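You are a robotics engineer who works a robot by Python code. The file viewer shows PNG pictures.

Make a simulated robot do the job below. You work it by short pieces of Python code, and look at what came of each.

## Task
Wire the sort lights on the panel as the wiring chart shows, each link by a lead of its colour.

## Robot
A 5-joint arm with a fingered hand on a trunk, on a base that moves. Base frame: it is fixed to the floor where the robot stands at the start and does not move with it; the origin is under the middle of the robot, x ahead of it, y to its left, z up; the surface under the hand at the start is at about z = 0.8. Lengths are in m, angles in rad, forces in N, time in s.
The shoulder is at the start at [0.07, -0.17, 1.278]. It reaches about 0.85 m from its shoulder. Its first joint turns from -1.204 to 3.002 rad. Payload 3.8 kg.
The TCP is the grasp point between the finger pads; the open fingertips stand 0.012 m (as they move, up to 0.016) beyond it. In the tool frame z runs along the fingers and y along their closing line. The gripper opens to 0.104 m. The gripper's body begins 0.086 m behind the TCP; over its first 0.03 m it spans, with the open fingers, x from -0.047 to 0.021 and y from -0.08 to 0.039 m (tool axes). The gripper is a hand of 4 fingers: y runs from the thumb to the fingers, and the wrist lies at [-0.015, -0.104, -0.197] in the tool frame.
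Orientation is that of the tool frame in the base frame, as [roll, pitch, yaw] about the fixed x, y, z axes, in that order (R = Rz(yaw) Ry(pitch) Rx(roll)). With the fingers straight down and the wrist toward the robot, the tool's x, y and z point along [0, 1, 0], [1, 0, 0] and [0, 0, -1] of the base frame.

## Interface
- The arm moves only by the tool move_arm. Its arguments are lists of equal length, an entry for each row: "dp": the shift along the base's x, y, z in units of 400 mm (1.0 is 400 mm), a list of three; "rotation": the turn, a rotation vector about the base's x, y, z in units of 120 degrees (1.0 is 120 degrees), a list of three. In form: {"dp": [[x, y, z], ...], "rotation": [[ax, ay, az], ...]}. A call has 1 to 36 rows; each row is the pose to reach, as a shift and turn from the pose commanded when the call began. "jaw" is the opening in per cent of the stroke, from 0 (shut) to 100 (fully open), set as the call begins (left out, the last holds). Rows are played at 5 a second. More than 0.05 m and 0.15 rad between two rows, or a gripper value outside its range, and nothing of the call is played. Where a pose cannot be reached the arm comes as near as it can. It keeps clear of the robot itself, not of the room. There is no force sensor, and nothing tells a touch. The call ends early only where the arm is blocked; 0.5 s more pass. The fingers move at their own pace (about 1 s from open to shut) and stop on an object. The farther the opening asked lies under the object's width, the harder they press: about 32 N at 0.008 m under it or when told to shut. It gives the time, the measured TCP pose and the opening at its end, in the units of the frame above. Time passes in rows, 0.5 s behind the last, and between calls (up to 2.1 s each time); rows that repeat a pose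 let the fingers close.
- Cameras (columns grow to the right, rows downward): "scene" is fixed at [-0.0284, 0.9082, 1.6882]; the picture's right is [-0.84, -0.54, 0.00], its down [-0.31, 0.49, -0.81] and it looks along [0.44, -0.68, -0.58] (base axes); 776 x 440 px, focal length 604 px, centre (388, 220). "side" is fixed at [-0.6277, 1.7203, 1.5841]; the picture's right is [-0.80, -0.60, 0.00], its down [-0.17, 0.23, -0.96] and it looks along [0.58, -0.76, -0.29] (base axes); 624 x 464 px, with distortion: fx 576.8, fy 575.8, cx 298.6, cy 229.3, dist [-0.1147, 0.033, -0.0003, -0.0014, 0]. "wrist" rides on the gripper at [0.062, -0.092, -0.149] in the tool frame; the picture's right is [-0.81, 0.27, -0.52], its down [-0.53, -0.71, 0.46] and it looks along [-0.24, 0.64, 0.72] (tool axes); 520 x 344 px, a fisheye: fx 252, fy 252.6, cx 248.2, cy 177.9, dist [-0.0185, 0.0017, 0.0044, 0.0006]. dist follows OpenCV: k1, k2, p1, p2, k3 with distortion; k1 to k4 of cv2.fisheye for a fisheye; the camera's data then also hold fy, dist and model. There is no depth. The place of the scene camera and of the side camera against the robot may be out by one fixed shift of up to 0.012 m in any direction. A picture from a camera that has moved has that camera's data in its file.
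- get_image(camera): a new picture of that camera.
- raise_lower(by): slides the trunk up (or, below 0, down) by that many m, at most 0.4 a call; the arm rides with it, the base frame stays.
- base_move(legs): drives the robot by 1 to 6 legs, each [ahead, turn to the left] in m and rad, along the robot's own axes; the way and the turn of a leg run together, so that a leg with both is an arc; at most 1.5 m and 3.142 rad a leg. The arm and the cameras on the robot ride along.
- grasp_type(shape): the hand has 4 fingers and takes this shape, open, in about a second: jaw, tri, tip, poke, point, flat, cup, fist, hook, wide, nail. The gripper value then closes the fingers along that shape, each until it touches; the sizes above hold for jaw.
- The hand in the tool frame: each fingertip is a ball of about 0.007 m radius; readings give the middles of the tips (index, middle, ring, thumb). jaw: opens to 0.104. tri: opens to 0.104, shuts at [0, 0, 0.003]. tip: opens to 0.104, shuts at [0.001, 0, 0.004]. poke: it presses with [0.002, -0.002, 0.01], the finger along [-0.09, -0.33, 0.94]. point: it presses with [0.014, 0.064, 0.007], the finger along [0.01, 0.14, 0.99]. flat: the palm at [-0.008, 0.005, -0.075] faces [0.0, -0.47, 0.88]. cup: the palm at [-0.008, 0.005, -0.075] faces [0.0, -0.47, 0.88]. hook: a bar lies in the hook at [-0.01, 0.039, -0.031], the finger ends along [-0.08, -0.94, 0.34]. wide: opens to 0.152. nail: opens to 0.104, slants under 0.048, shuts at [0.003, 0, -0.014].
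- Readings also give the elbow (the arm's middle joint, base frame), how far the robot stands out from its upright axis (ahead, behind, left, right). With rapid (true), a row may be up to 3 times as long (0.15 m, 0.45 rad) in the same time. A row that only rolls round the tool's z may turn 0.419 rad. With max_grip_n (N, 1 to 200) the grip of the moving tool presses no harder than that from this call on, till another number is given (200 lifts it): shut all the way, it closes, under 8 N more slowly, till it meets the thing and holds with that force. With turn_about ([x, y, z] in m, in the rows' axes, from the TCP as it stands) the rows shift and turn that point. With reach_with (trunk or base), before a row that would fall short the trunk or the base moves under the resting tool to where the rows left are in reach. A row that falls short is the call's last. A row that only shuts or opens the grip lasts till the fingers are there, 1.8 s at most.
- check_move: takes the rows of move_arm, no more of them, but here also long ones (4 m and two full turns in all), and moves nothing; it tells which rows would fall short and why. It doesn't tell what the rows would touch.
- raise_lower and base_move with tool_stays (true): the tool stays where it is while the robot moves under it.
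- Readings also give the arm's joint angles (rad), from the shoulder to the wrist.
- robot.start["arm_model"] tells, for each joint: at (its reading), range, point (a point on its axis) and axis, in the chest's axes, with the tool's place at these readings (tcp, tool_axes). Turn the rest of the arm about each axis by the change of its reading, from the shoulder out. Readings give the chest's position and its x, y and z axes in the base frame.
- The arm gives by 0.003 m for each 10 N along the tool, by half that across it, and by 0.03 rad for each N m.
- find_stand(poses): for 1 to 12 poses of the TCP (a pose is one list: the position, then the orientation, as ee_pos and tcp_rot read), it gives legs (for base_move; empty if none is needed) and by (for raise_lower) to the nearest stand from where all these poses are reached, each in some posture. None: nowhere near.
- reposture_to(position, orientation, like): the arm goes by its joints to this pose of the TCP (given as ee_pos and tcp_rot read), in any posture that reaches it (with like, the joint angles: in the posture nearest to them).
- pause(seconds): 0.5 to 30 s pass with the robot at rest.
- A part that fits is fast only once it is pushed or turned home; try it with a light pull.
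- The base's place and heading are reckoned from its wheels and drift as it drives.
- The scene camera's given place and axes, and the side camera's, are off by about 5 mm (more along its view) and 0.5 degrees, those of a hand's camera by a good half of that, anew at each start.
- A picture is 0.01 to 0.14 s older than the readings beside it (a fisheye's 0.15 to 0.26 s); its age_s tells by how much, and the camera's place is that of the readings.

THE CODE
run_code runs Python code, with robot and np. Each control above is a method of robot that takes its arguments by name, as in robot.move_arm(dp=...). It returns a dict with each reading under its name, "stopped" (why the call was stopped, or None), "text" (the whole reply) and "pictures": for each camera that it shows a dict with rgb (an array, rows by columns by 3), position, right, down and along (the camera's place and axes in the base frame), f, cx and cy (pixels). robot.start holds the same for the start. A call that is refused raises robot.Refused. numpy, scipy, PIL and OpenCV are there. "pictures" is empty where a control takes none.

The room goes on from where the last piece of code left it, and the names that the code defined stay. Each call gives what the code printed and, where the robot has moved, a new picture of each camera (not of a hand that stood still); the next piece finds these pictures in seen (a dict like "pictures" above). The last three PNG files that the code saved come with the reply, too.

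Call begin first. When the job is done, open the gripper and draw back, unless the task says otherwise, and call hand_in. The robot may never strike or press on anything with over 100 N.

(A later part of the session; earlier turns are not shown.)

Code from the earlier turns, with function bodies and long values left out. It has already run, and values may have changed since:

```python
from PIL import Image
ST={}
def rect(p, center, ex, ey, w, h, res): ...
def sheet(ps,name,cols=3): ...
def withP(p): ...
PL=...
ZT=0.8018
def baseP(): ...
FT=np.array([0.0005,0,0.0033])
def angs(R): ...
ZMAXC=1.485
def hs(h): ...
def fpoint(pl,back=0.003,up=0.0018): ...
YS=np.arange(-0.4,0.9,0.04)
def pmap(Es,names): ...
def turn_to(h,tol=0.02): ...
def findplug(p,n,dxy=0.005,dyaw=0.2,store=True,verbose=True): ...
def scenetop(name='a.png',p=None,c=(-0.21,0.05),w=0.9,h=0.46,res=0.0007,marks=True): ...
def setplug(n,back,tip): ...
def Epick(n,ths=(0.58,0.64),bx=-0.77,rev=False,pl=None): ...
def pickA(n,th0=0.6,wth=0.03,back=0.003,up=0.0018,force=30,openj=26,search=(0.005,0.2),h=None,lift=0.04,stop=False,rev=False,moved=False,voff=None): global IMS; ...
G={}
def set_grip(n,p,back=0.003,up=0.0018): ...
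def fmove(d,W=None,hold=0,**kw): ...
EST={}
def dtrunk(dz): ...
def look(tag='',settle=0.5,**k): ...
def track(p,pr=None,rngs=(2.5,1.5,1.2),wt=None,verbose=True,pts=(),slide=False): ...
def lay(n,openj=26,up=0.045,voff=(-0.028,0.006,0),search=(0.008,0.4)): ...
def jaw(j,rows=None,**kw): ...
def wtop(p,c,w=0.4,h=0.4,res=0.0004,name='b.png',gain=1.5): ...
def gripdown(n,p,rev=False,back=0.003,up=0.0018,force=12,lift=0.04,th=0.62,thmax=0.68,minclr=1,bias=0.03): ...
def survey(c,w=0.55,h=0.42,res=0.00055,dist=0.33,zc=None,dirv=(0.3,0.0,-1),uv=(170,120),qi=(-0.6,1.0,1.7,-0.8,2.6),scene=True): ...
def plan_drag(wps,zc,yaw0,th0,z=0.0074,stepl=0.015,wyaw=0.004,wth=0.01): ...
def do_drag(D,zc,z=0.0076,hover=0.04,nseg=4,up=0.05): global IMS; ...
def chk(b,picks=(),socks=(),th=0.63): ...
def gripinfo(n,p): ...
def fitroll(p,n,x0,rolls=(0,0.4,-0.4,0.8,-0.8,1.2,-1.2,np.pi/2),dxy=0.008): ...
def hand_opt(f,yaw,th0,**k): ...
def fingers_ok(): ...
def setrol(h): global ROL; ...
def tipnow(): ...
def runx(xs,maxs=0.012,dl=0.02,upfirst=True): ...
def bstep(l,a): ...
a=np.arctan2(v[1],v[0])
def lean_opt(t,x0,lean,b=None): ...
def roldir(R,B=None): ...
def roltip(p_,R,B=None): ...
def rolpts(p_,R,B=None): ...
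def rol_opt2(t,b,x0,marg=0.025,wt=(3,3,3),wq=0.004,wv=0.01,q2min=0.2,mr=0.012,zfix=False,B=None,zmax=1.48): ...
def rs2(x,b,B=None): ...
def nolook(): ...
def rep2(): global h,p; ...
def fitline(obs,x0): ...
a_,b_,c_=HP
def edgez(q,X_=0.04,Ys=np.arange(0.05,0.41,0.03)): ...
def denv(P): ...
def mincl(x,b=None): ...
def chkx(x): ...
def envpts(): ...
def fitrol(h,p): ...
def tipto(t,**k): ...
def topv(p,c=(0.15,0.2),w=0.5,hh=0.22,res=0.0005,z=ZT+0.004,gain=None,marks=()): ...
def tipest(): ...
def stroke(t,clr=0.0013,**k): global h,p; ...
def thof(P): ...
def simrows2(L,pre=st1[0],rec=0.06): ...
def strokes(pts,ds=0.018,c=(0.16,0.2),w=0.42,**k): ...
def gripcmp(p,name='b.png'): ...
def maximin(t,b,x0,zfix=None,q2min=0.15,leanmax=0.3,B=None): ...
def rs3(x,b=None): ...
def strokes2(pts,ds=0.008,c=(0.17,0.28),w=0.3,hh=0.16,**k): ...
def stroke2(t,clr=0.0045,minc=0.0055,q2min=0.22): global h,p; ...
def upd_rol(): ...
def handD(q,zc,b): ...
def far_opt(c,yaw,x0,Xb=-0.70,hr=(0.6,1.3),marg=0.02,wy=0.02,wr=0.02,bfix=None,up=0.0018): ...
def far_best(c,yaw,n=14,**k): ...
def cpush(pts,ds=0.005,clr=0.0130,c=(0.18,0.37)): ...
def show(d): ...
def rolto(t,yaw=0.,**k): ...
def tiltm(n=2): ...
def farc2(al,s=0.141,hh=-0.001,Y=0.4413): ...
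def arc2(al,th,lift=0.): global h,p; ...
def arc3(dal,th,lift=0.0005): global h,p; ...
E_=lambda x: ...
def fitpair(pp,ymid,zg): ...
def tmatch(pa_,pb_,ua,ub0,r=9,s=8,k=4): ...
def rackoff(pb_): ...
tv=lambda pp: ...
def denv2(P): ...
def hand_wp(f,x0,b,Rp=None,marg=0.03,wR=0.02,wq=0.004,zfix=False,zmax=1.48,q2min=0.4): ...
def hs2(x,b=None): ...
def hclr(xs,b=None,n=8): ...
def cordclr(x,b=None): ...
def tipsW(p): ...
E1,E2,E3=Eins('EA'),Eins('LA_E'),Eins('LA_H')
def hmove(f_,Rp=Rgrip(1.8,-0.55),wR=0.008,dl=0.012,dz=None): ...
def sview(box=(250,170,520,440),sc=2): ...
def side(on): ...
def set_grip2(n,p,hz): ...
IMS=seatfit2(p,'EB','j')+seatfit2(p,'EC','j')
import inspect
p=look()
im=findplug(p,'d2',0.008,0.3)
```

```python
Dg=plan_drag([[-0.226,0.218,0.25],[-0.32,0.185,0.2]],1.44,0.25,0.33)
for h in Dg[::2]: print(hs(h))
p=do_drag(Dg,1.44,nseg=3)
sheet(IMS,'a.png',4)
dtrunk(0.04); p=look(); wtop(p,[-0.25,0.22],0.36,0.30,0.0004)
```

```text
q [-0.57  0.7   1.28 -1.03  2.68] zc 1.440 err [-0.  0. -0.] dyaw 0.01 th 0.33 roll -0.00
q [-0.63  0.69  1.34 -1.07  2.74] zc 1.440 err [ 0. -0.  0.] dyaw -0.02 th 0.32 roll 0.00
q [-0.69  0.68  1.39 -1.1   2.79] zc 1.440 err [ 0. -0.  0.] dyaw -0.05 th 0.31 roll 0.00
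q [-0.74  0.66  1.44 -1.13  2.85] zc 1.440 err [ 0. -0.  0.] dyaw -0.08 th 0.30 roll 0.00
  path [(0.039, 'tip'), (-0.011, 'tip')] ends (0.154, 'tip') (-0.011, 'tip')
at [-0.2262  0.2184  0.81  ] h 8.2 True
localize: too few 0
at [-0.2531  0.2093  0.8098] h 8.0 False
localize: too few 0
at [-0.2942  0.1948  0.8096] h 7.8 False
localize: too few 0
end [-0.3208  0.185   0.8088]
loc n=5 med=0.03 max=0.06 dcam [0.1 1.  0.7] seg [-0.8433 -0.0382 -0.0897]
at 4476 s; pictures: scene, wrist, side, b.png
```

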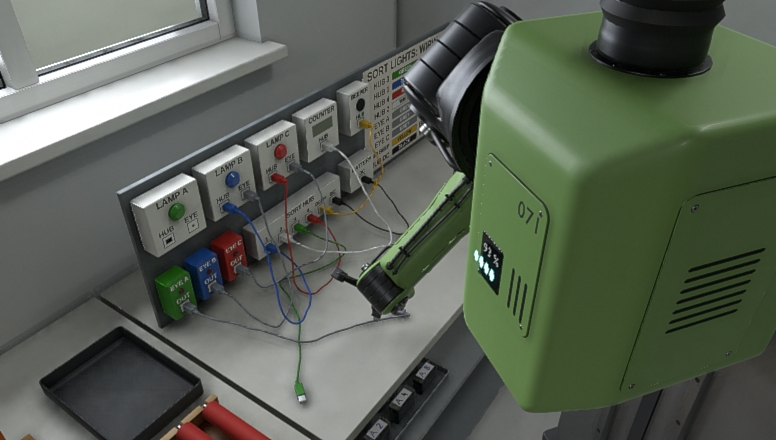

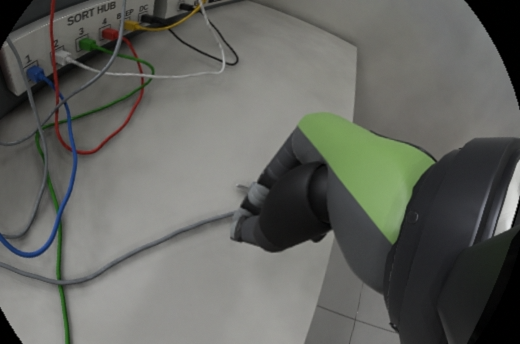

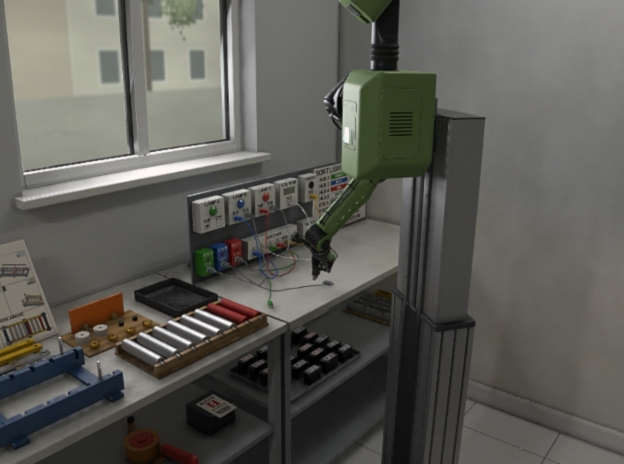

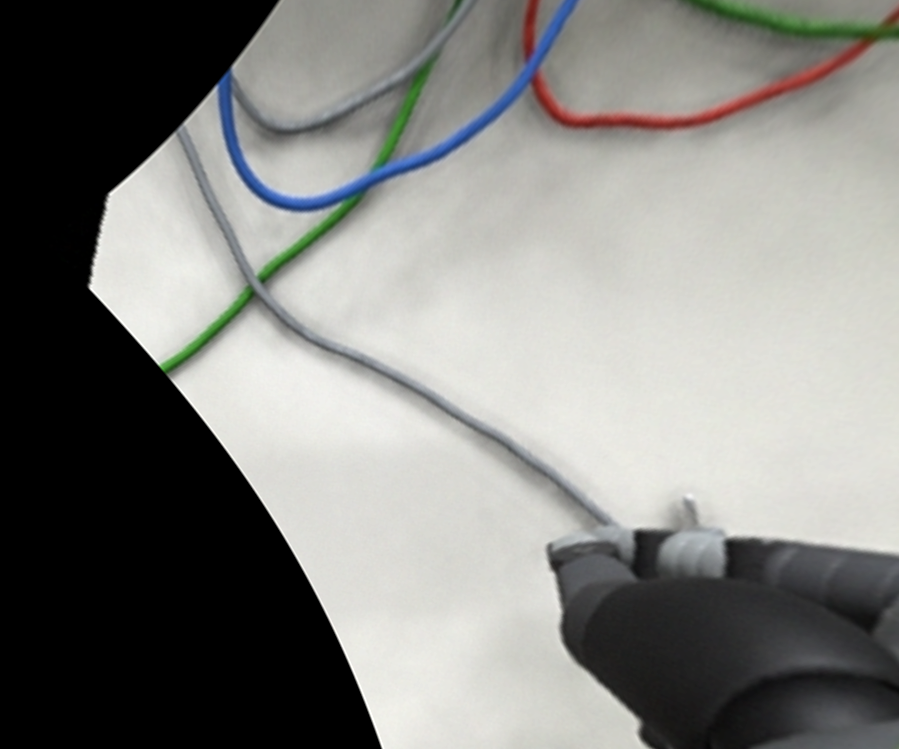

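```python
jaw(26)
p=survey([-0.31,0.15],w=0.30,h=0.24,res=0.0003,dist=0.25)
```

```text
view q [-1.1   0.98  1.53 -0.72  0.76] tcp [-0.299  0.096  0.916] cam [-0.413  0.194  1.025] pix [173. 114.] [(0.091, 'tip'), (0.07, 'tip'), (0.808, 'upper')]
  path [(0.038, 'tip'), (0.061, 'tip')] ends (0.08, 'tip') (0.07, 'tip')
loc n=11 med=0.08 max=0.15 dcam [-0.4  0.4 -0.4] seg [-0.8434 -0.0381 -0.0896]
at 4484 s; pictures: scene, wrist, side, a.png, b.png
```

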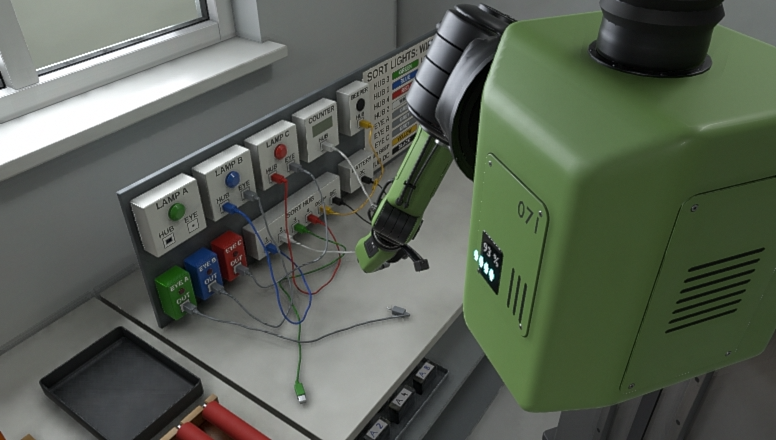

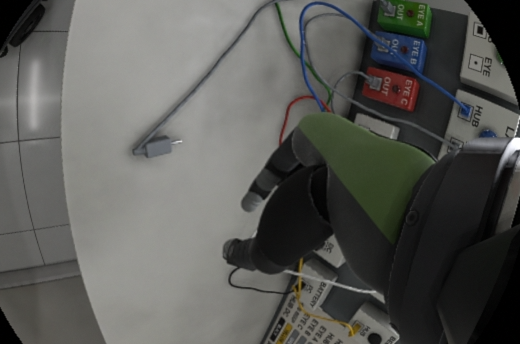

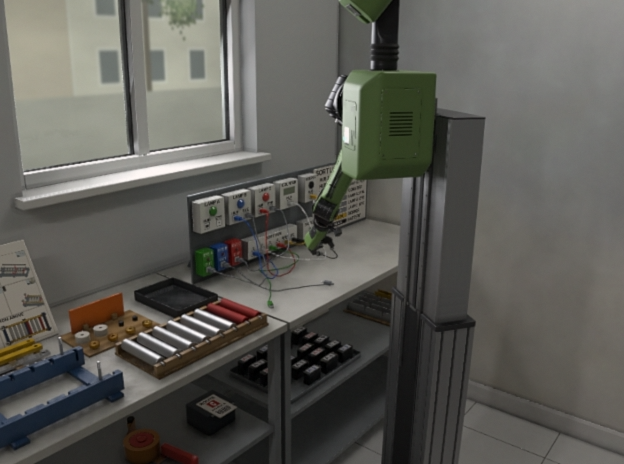

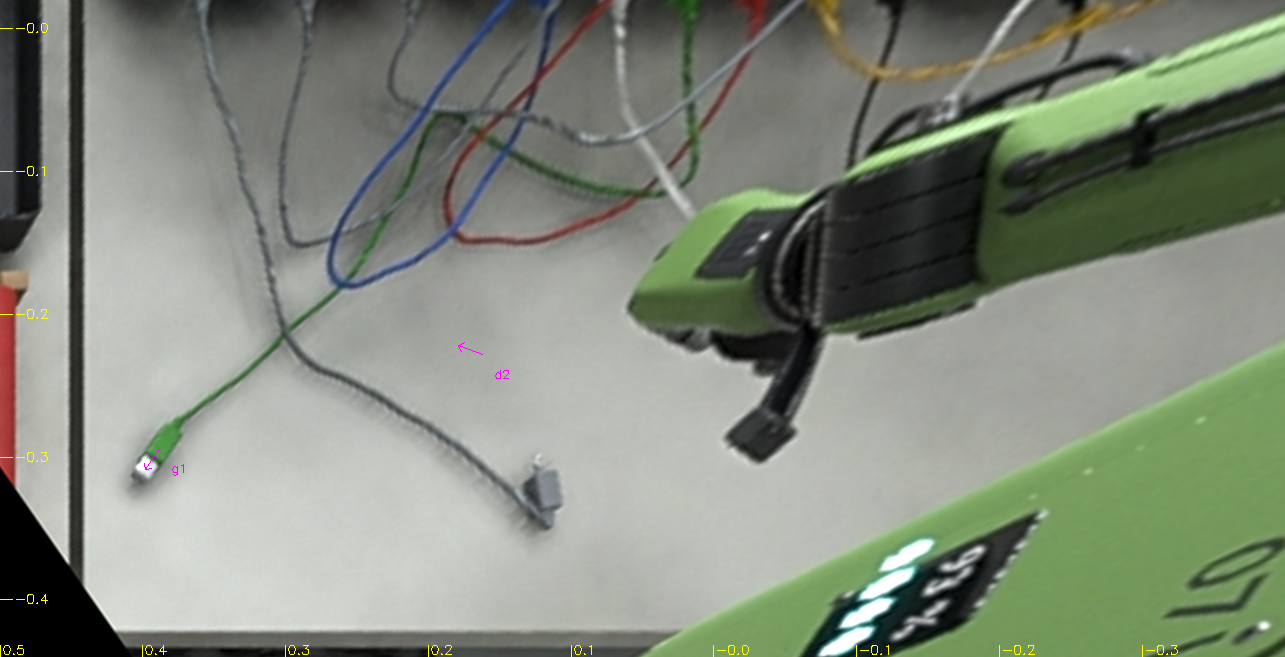

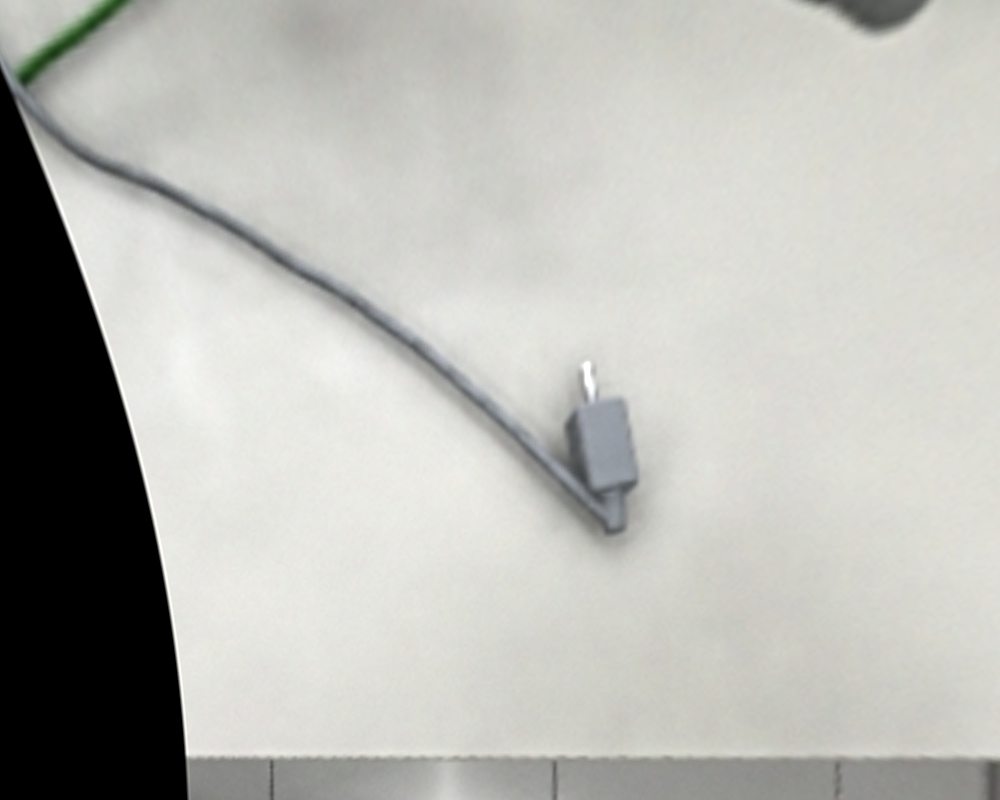

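```python
setplug('d2',(613,488),(586,362))
im=findplug(p,'d2',0.005,0.2)
xs,ims=fitroll(p,'d2',PL['d2'],rolls=(0,0.4,-0.4,np.pi/2))
sheet([im]+ims[:2],'a.png',3)
n='d2'
for th in (0.4,0.5,0.63):
    h=hand_opt(fpoint(PL[n],-0.006),PL[n][2]+0.03,th,wth=0.02,zmax=ZMAXC-0.04); print(hs(h))
for pt in ([-0.26,0.15,0.14],[-0.26,0.18,0.14],[-0.26,0.18,0.3],[-0.27,0.2,0.2]):
    h=hand_opt(fpoint(pt),pt[2]+0.03,0.63,wth=0.02,zmax=ZMAXC-0.04); print(pt,hs(h))
chk(baseP(),socks=('LA_E','LA_H'))
```

```text
d2 [-0.324  0.119  0.211]
d2 [-0.3256  0.1195  0.2029] moved [-1.2  0.8 -0.5] score 9.1 q 0.38
   [-0.3262  0.1189] yaw 0.17 roll -10 q 0.49
   [-0.3262  0.12  ] yaw 0.18 roll 99 q 0.39
   [-0.3258  0.1197] yaw 0.19 roll 4 q 0.39
   [-0.3258  0.1197] yaw 0.18 roll 6 q 0.39
q [-0.98  0.77  1.47 -0.94  2.95] zc 1.413 err [0.1 0.  0. ] dyaw -0.00 th 0.29 roll 0.00
q [-0.98  0.77  1.47 -0.94  2.95] zc 1.414 err [0.1 0.  0. ] dyaw -0.00 th 0.29 roll 0.00
q [-0.97  0.77  1.46 -0.94  2.95] zc 1.414 err [0.2 0.  0. ] dyaw -0.00 th 0.29 roll 0.00
[-0.26, 0.15, 0.14] q [-0.81  0.76  1.37 -0.97  2.95] zc 1.420 err [0.1 0.  0. ] dyaw -0.00 th 0.39 roll 0.00
[-0.26, 0.18, 0.14] q [-0.8   0.77  1.47 -1.08  2.95] zc 1.410 err [0.1 0.  0. ] dyaw -0.00 th 0.40 roll 0.00
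[-0.26, 0.18, 0.3] q [-0.94  0.87  1.58 -1.02  2.95] zc 1.385 err [0.2 0.  0. ] dyaw -0.00 th 0.36 roll 0.00
[-0.27, 0.2, 0.2] q [-0.86  0.8   1.6  -1.14  2.95] zc 1.392 err [0.1 0.  0. ] dyaw -0.00 th 0.38 roll 0.00
stand [-0.78  0.46  0.96]
   LA_E q [-0.11  0.86  1.3  -1.47  2.72] zc 1.485 err [ 0.2  0.5 -0.5] dyaw -0.00 th 0.65 roll -0.03
   LA_E q [ 0.09  0.84  1.06 -1.4   2.53] zc 1.485 err [ 0.5  0.6 -0.6] dyaw -0.01 th 0.56 roll -0.03
   LA_H q [ 0.    0.85  1.41 -1.64  2.64] zc 1.445 err [-0. -0.  0.] dyaw 0.00 th 0.63 roll 0.00
   LA_H q [ 0.18  0.83  1.19 -1.57  2.48] zc 1.445 err [-0. -0.  0.] dyaw 0.00 th 0.55 roll 0.00
at 4484 s; pictures: a.png
```

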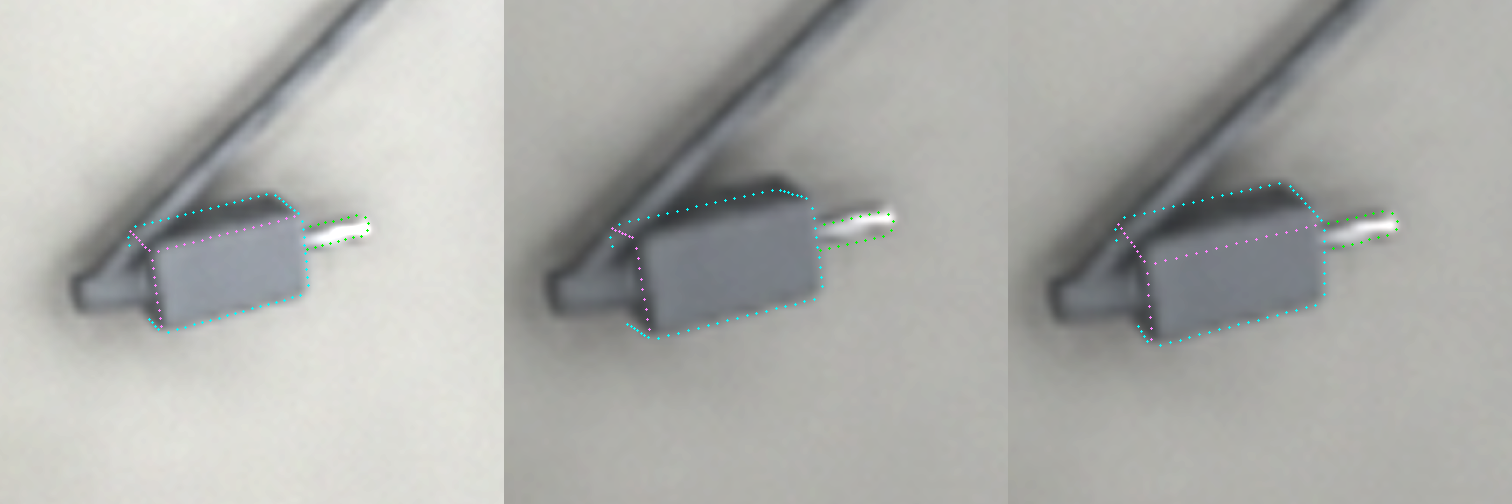

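```python
PL['d2']=[-0.3258,0.1195,0.18]
p=pickA('d2',th0=0.28,back=-0.006,openj=23,stop=True)
print(p['ok'])
```

```text
pick d2 q [-0.85  0.69  1.32 -0.91  2.87] zc 1.445 err [-0.  0. -0.] dyaw 0.00 th 0.28 roll -0.00
  path [(0.042, 'tip'), (0.075, 'tip')] ends (0.075, 'tip') (0.107, 'tip')
loc n=3 med=0.10 max=0.19 dcam [0.8 0.4 0.4] seg [-0.8433 -0.0381 -0.0896]
d2 [-0.3249  0.1202  0.2049] moved [0.9 0.7 1.4] score 8.7 q 0.42
True
at 4492 s; pictures: scene, wrist, side, a.png
```

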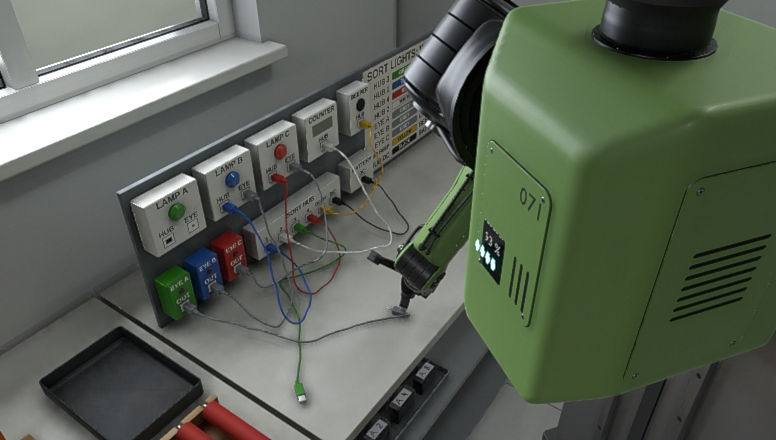

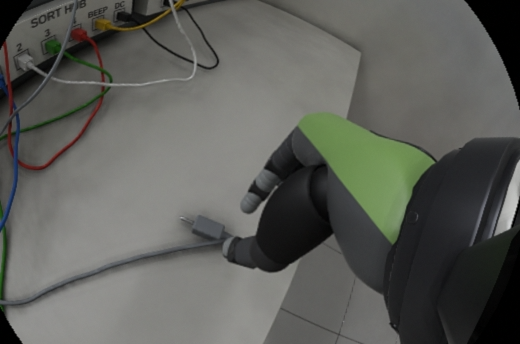

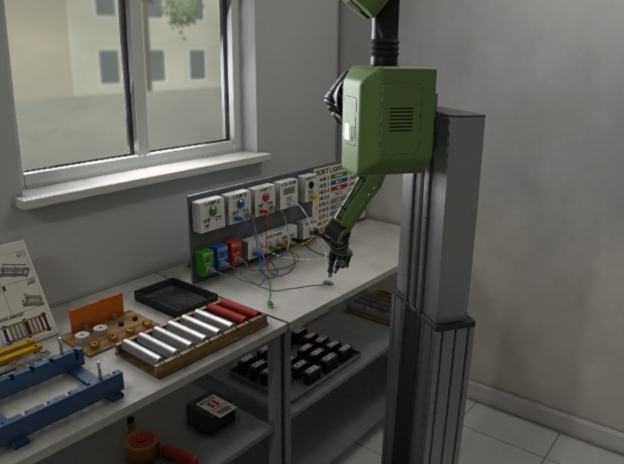

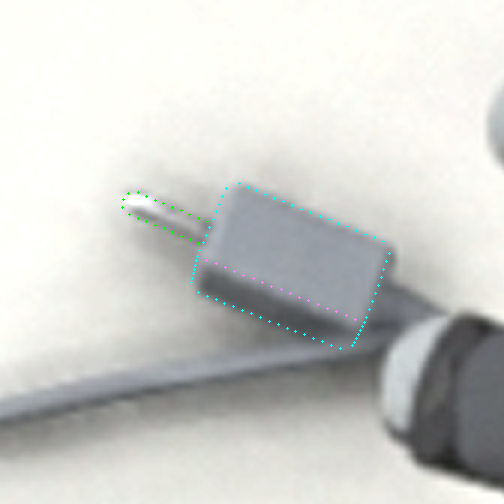

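```python
p=gripdown('d2',p,back=-0.0075,up=0.0018,force=10,lift=0.008,th=0.28)
```

```text
replan q [-0.94  0.75  1.42 -0.92  2.91] zc 1.423 err [0. 0. 0.] dyaw -0.00 th 0.28 roll 0.00
clear [(25, 'table')]
  align d [-1.2 -0.1  0. ] dR [-1. -0. -3.] dz 0.0 left [ 0.  0. -0.]
localize: too few 2
err(along,left,up) [-0.3 -0.  19.9] dyaw 0.001 th 0.28 roll 0.000
localize: too few 0
d2 [-0.3255  0.1197  0.209 ] moved [-0.6 -0.4  0.2] score 0.0 q 0.27
err(along,left,up) [-0.   0.2 -0.1] dyaw -0.003 th 0.28 roll 0.001
grip 0.0093 [0.0012, 0.0107, 0.0032] [0.0005, -0.0138, 0.0024]
localize: too few 0
d2 [-0.3252  0.1211  0.3022] moved [0.2 1.4 5.3] score 2.7 q 0.18
localize: too few 2
grip 0.0084
at 4505 s; pictures: scene, wrist, side, a.png
```

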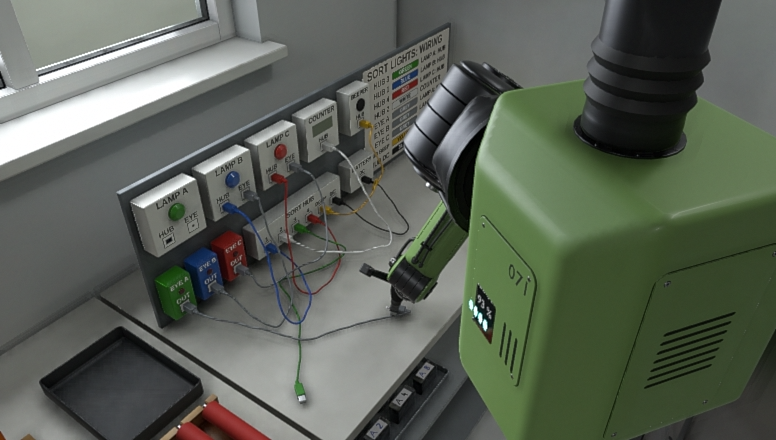

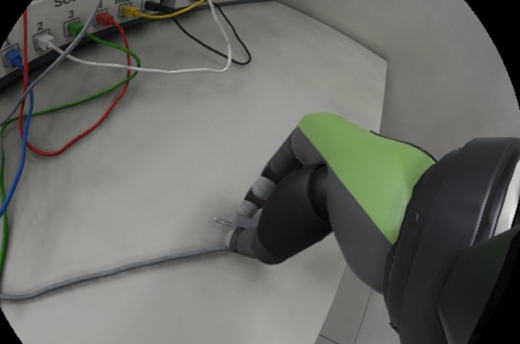

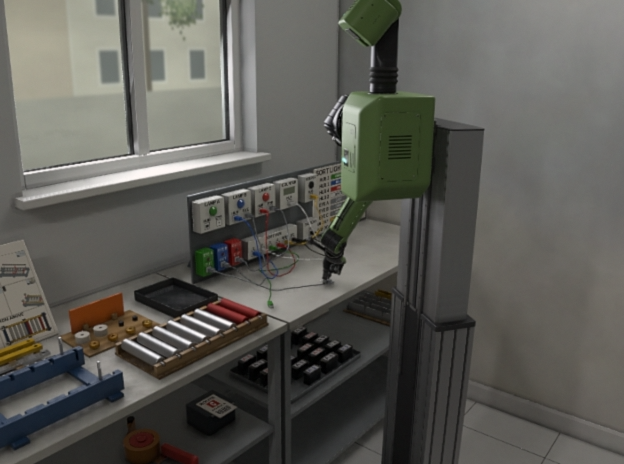

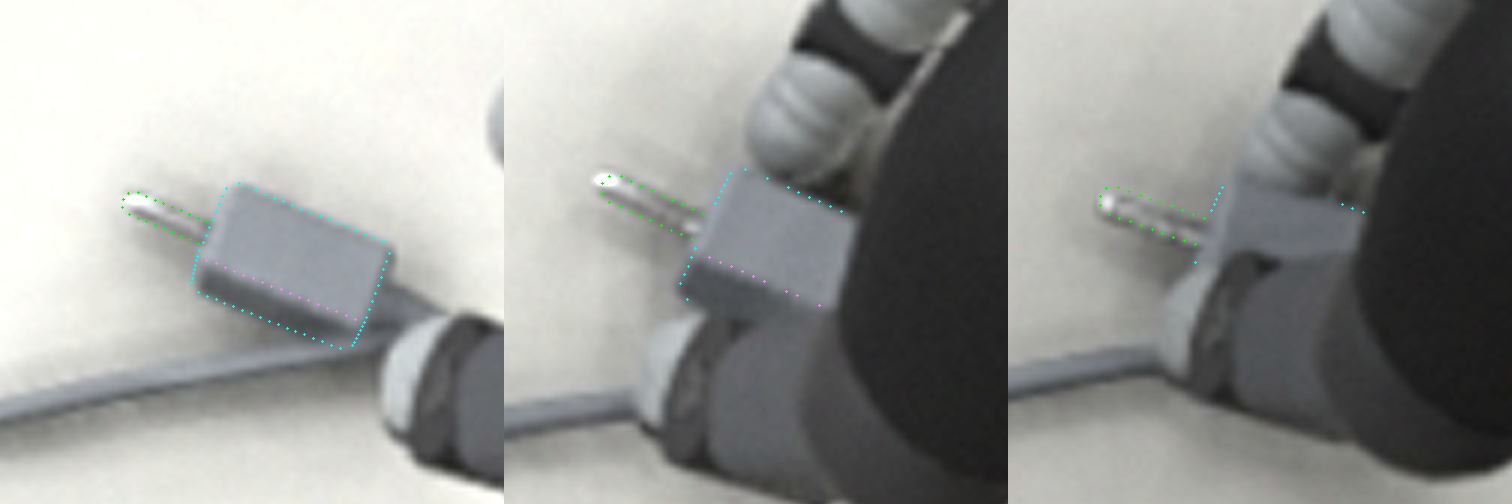

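```python
set_grip('d2',ST['gp'])
for i in range(3):
    fmove([0.028,0.012,0],W=np.diag([0.05,0.05,0.05]))
p=look(); IMS=[track(p)]; print(ST['r']['grip_width'],(p['tp']+p['tR']@FT).round(4),np.round(angs(p['tR']),2))
Rw=p['tR']@G['R']; print('plug dir',Rw[:,0].round(2),'up',Rw[:,2].round(2))
sheet(IMS,'a.png',1); scenetop()
```

```text
grip: pinch in plug frame [ 6.8 -1.7  1.7] yaw in hand 0.057 q 0.19
loc n=8 med=0.05 max=0.10 dcam [1.  0.1 0.4] seg [-0.8432 -0.0376 -0.0899]
  inhand d(mm) [-0.1  0.1 -0. ] rot(deg r,p,y) [-0.  -0.5 -0. ] q 0.17
0.0084 [-0.2332  0.1569  0.8181] [ 0.27  0.35 -0.04]
plug dir [0.94 0.32 0.08] up [-0.09  0.02  1.  ]
at 4508 s; pictures: scene, wrist, side, a.png
```

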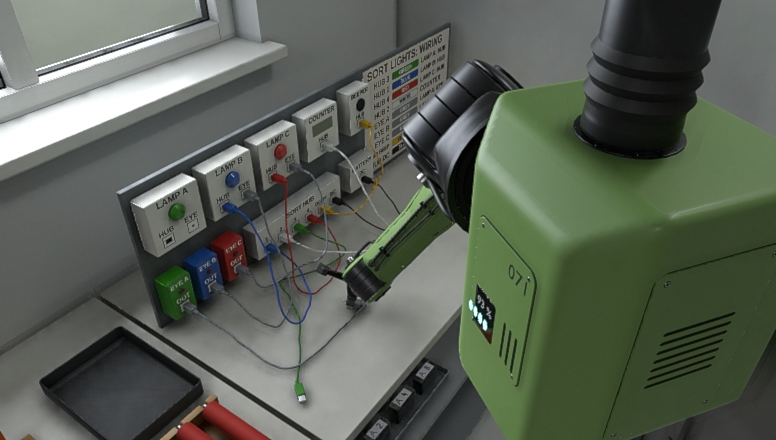

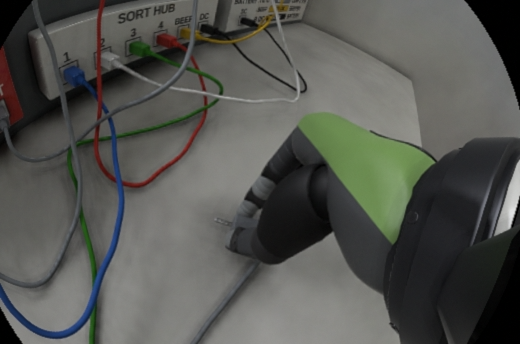

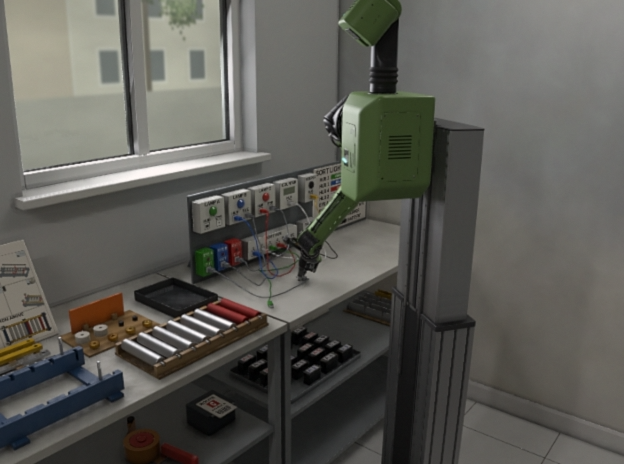

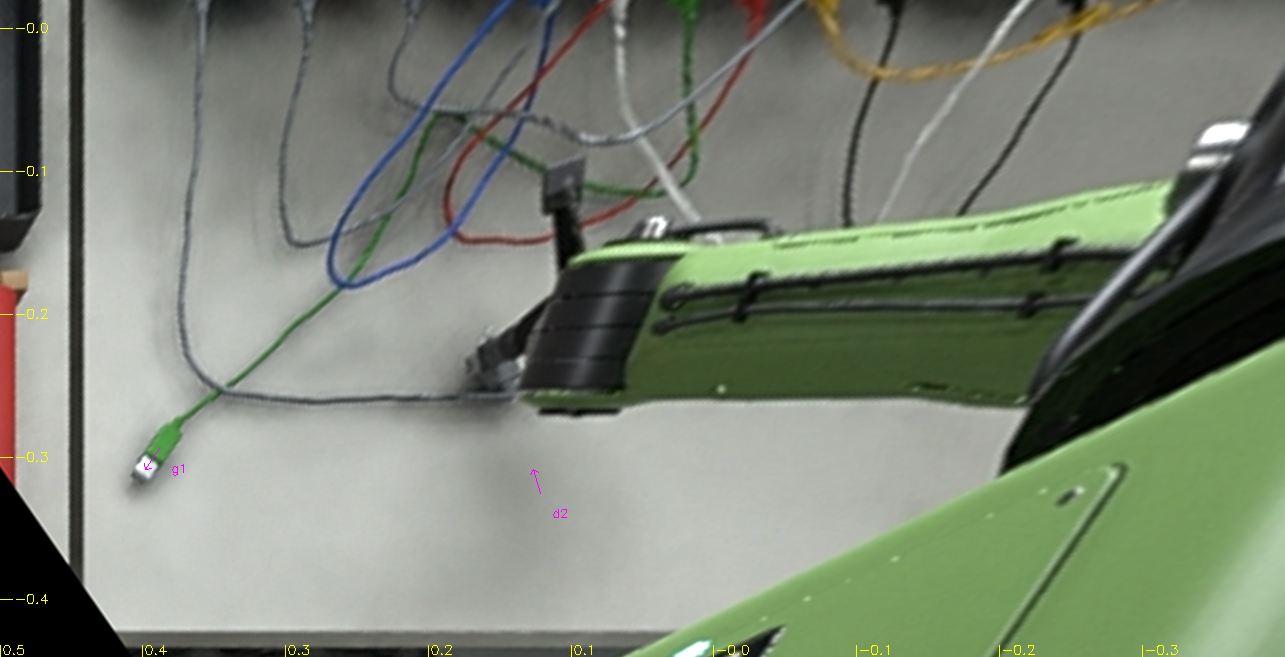

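```python
IMS=[]
p=lay('d2'); 
xs,ims=fitroll(p,'d2',PL['d2'],rolls=(0,0.4,-0.4,np.pi/2))
sheet(IMS+ims[:2],'a.png',3)
print(YS)
pmap([Epick('d2'),E2,E3],['d2','LA_E','LA_H'])
```

```text
loc n=9 med=0.07 max=0.11 dcam [ 0.4 -0.2  0.1] seg [-0.8428 -0.0371 -0.0904]
d2 [-0.2419  0.1552  0.3728] moved [-1.4 -1.7  2.5] score 7.7 q 0.44
   [-0.242   0.1554] yaw 0.37 roll 5 q 0.48
   [-0.242   0.1555] yaw 0.37 roll 7 q 0.47
   [-0.2422  0.1558] yaw 0.37 roll 100 q 0.47
   [-0.2421  0.1562] yaw 0.36 roll 27 q 0.43
[-0.4  -0.36 -0.32 -0.28 -0.24 -0.2  -0.16 -0.12 -0.08 -0.04 -0.    0.04  0.08  0.12  0.16  0.2   0.24  0.28  0.32  0.36  0.4   0.44  0.48  0.52  0.56  0.6
  0.64  0.68  0.72  0.76  0.8   0.84  0.88]
      d2                                | LA_E                              | LA_H                             
 -0.6 .........................112346.. | ................................. | .................................
 -0.5 .......................42112356.. | ................................. | .................................
 -0.4 ......................54201246... | ................................. | .................................
 -0.3 ......................53101346... | ................................. | .................................
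 -0.2 ......................53001356... | ................................. | .................................
 -0.1 ......................4200135.... | ................................. | .................................
 -0.0 .....................630001246... | ................................. | .................................
  0.1 .....................500000246... | ................................. | .................................
  0.2 ....................600000012235. | .............................654. | ..............................654
  0.3 ....................0000000000025 | ...........................64321. | .............................5321
  0.4 ...................0000122210000. | ..........................5200003 | ...........................631000
  0.5 ..................00023344421001. | ........................630001326 | ..........................4100023
  0.6 .................30023455553222.. | .......................41001246.. | ........................52000235.
  0.7 ................60034566665544... | .....................620013456... | .......................40002455..
  0.8 ................10456.....665.... | ....................4000356...... | .....................6200245.....
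  0.9 ...............31466............. | ...................30025......... | ....................500146.......
  1.0 ..............5131............... | .................52024........... | ...................30036.........
  1.1 .............62414............... | ................4004............. | .................52025...........
  1.2 ............533003............... | ..............62026.............. | ................4014.............
  1.3 ...........56510266.............. | .............5004................ | ..............62036..............
  1.4 .........54.4100356.............. | ............3026................. | .............5114................
  1.5 .......64..41001356.............. | ...........304................... | ............5026.................
  1.6 .....53...410002456.............. | ..........43..................... | ............15...................
at 4515 s; pictures: scene, wrist, side, a.png
```

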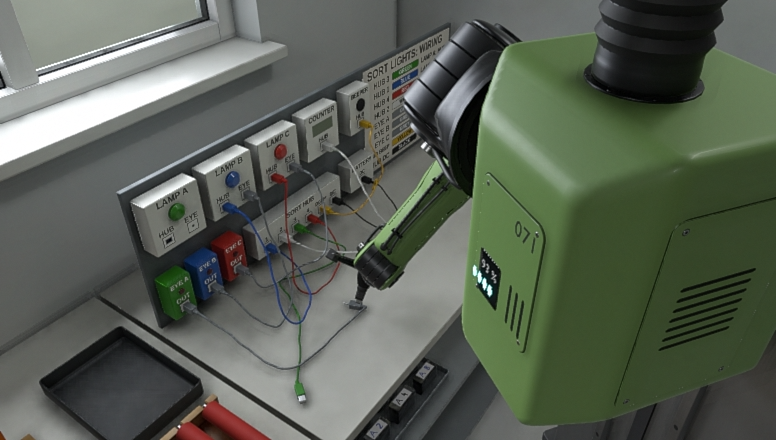

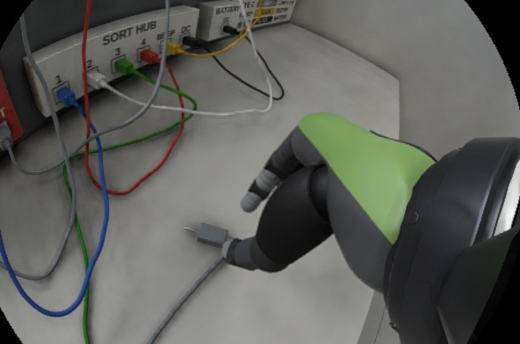

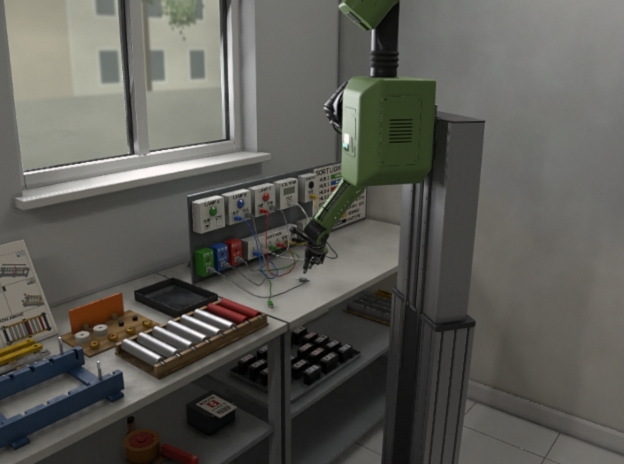

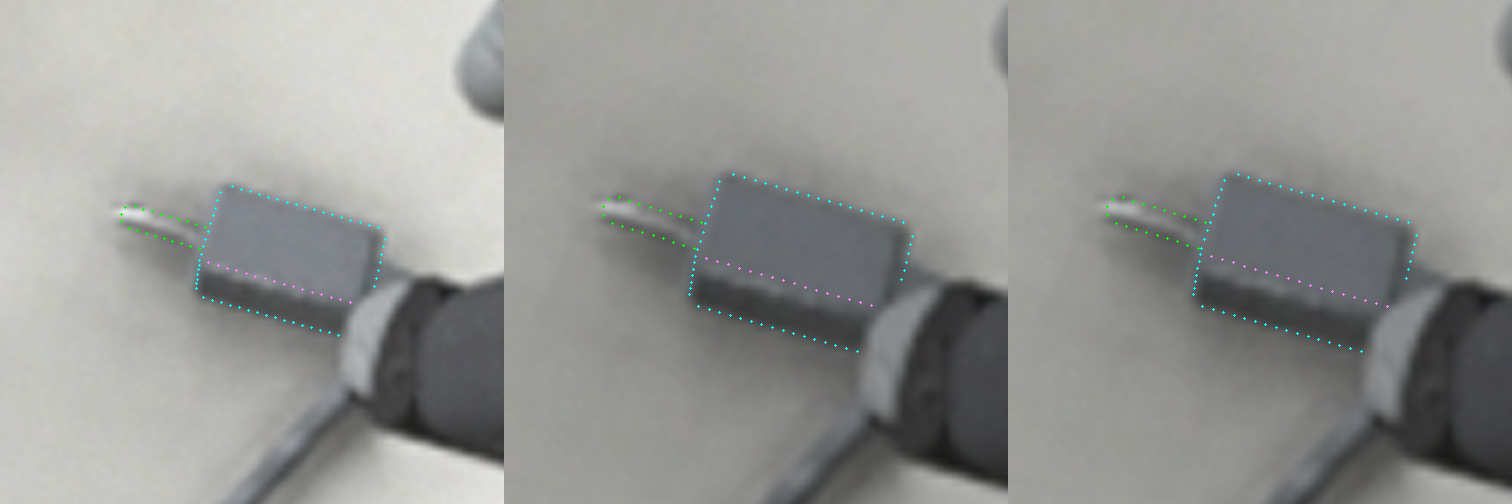

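```python
dtrunk(0.06)
for hh in (0.3,0.35,0.4):
    chk([baseP()[0],baseP()[1],hh],picks=('d2',))
for hh in (0.8,0.85,0.9):
    chk([baseP()[0],baseP()[1],hh],socks=('LA_E',))
turn_to(0.36); EST.clear(); print(baseP())
p=pickA('d2',th0=0.63,stop=True); print(baseP())
```

```text
stand [-0.78  0.46  0.3 ]
   d2 q [-0.43  0.98  2.08 -1.23  2.31] zc 1.198 err [ 0. -0.  0.] dyaw 0.00 th 0.63 roll 0.00 [(10, 'table')] [(0.032, 'palm2'), (0.257, 'palm2'), (0.711, 'upper')]
stand [-0.78  0.46  0.35]
   d2 q [-0.55  1.11  2.09 -1.21  2.52] zc 1.201 err [ 0. -0.  0.] dyaw 0.00 th 0.63 roll 0.00 [(10, 'table')] [(0.032, 'palm2'), (0.257, 'palm2'), (0.698, 'upper')]
stand [-0.78  0.46  0.4 ]
   d2 q [-0.73  1.31  2.1  -1.2   2.81] zc 1.200 err [ 0. -0.  0.] dyaw -0.00 th 0.63 roll 0.00 [(10, 'table')] [(0.032, 'palm2'), (0.257, 'palm2'), (0.692, 'upper')]
stand [-0.78  0.46  0.8 ]
   LA_E q [ 0.11  0.88  1.57 -1.75  2.46] zc 1.373 err [-0. -0.  0.] dyaw 0.00 th 0.63 roll 0.00
   LA_E q [ 0.3   0.87  1.4  -1.74  2.27] zc 1.349 err [-0. -0.  0.] dyaw 0.00 th 0.55 roll 0.00
stand [-0.78  0.46  0.85]
   LA_E q [ 0.02  0.86  1.47 -1.62  2.56] zc 1.425 err [-0. -0.  0.] dyaw 0.00 th 0.63 roll 0.00
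   LA_E q [ 0.2   0.84  1.26 -1.58  2.38] zc 1.419 err [-0. -0.  0.] dyaw 0.00 th 0.55 roll 0.00
stand [-0.78  0.46  0.9 ]
   LA_E q [-0.04  0.85  1.36 -1.51  2.64] zc 1.466 err [-0. -0.  0.] dyaw 0.00 th 0.63 roll 0.00
   LA_E q [ 0.15  0.83  1.13 -1.45  2.46] zc 1.467 err [-0. -0.  0.] dyaw 0.00 th 0.55 roll 0.00
[-0.782   0.4576  0.3645]
pick d2 q [-0.57  1.12  2.09 -1.25  2.56] zc 1.201 err [ 0. -0.  0.] dyaw 0.00 th 0.63 roll 0.00
  path [(0.096, 'tip'), (0.169, 'tip')] ends (0.271, 'thumb') (0.188, 'tip')
loc n=8 med=0.03 max=0.07 dcam [-1.9 -3.8 -0.4] seg [-0.8464 -0.0373 -0.0971]
d2 [-0.2413  0.1553  0.3671] moved [ 0.7  0.1 -0.3] score 9.7 q 0.44
[-0.7827  0.4574  0.3583]
at 4526 s; pictures: scene, wrist, side, a.png
```

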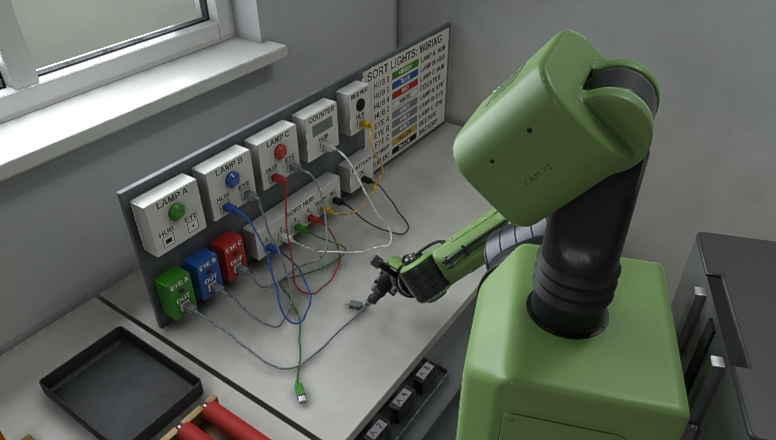

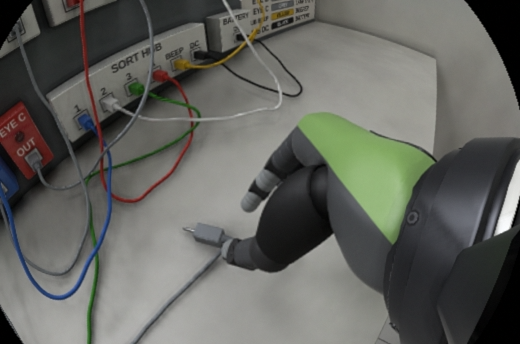

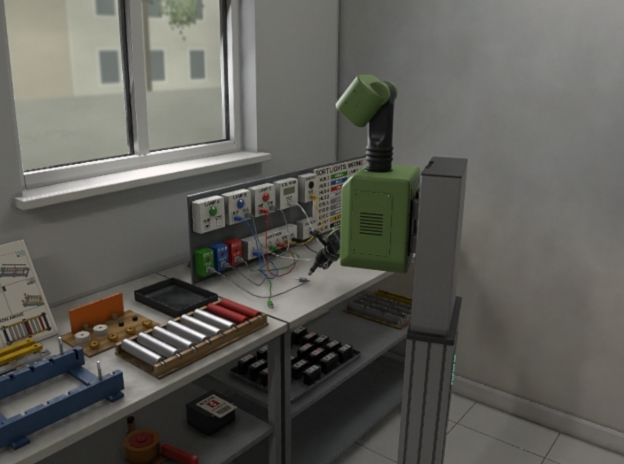

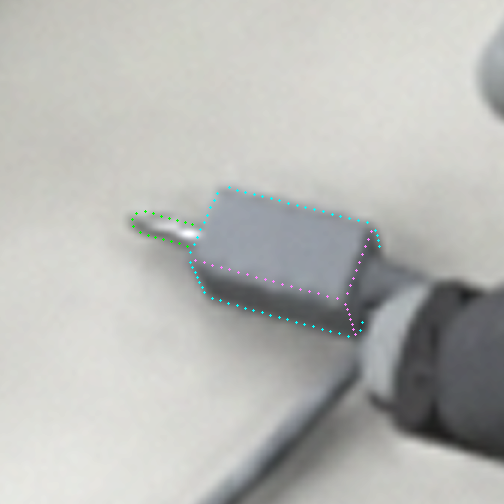

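```python
p=gripdown('d2',p,th=0.64); gripinfo('d2',p); fingers_ok()
```

```text
replan q [-0.58  1.15  2.09 -1.22  2.58] zc 1.197 err [ 0. -0.  0.] dyaw -0.00 th 0.64 roll 0.00
clear [(10, 'table')]
  align d [-0.6 -0.3  0. ] dR [-2. -1. -5.] dz 0.0 left [ 0.  2. -0.]
err(along,left,up) [ 0.4  0.5 19.6] dyaw -0.003 th 0.64 roll 0.003
d2 [-0.2415  0.1546  0.4103] moved [-0.2 -0.7  2.5] score 0.0 q 0.30
err(along,left,up) [0.7 1.1 0.1] dyaw -0.047 th 0.64 roll 0.004
  square: dz -3.6 left [ 0.  0. -0.]
d2 [-0.243   0.1563  0.5103] moved [-1.5  1.7  5.7] score 0.0 q 0.35
err(along,left,up) [ 1.1 -1.6  0.5] dyaw -0.100 th 0.64 roll -0.001
grip 0.0059 [0.001, 0.0094, 0.0055] [0.0014, -0.0142, 0.0028]
d2 [-0.2434  0.1577  0.5317] moved [-0.4  1.3  1.2] score 5.0 q 0.35
grip 0.0039
grip: pinch in plug frame [-2.  -2.9  2.3] yaw in hand 0.064 q 0.41
  inhand d(mm) [ 0.4 -0.   0. ] rot(deg r,p,y) [-0.   2.5 -0.1] q 0.41
skew -0.062 pinch [-2.4 -2.9  2.3] th 0.68
    0.0039 [0.0009, 0.0104, 0.0047] [0.0013, -0.0152, 0.0033]
at 4538 s; pictures: scene, wrist, side, a.png, g.png
```

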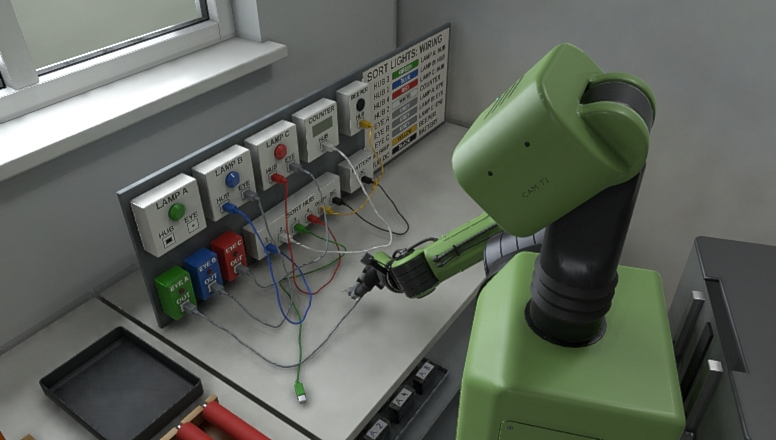

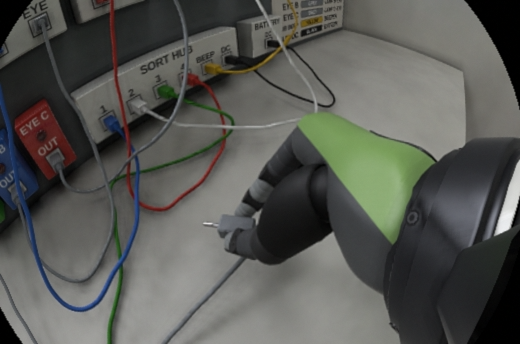

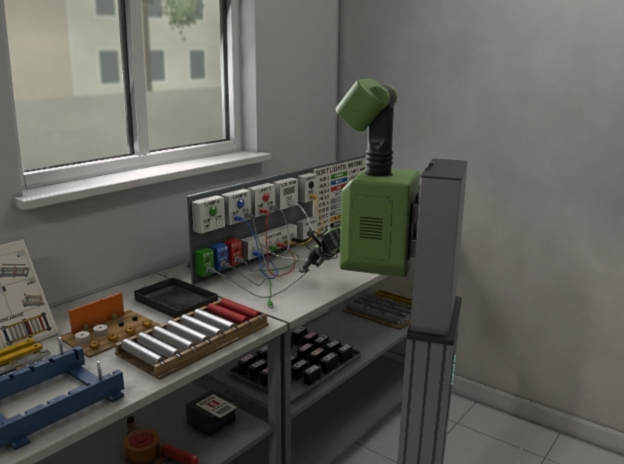

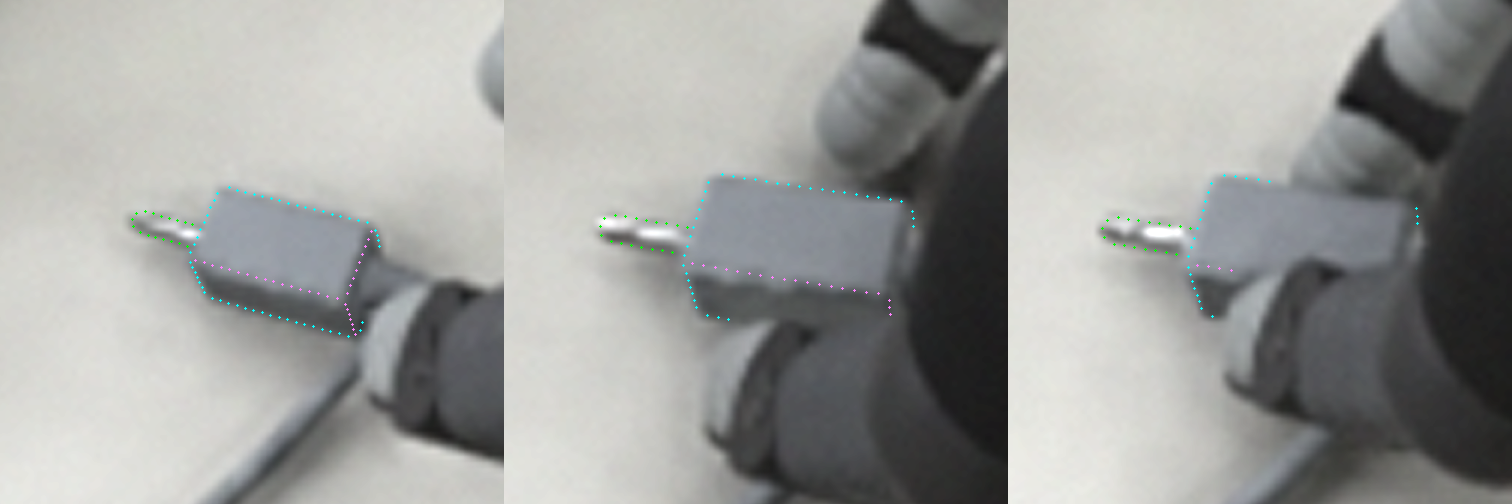

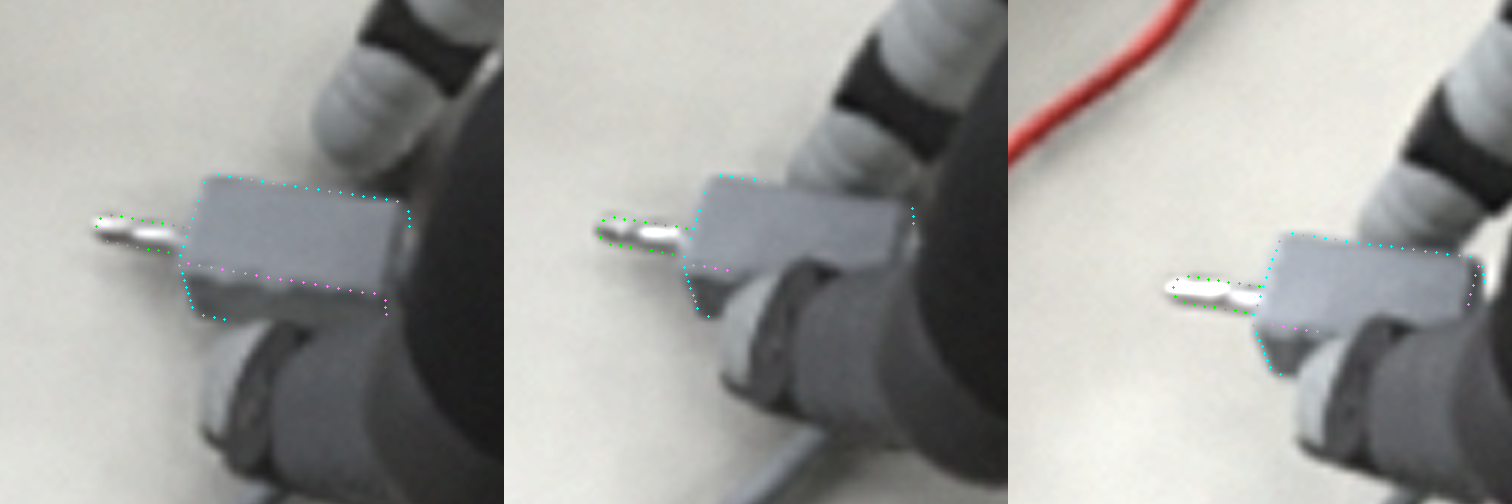

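```python
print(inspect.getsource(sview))
im=robot.get_image('scene'); 
a=Image.fromarray(im['pictures']['scene']['rgb']).crop((320,245,420,325)).resize((1000,800),Image.BICUBIC); a=Image.fromarray(np.clip(np.array(a)*1.5,0,255).astype(np.uint8)); a.save('a.png')
b_=Image.fromarray(p['rgb']).crop((180,170,320,300)).resize((980,910),Image.BICUBIC); Image.fromarray(np.clip(np.array(b_)*1.6,0,255).astype(np.uint8)).save('b.png')
print(ST['r']['fingertips'])
```

```text
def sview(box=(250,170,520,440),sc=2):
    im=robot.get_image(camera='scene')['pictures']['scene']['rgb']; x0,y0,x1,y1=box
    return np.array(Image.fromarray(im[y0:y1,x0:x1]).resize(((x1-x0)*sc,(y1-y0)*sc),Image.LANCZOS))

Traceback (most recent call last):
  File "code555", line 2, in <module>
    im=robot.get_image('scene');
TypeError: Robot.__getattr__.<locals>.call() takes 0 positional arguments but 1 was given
at 4538 s; pictures: none, as the robot has not moved
```

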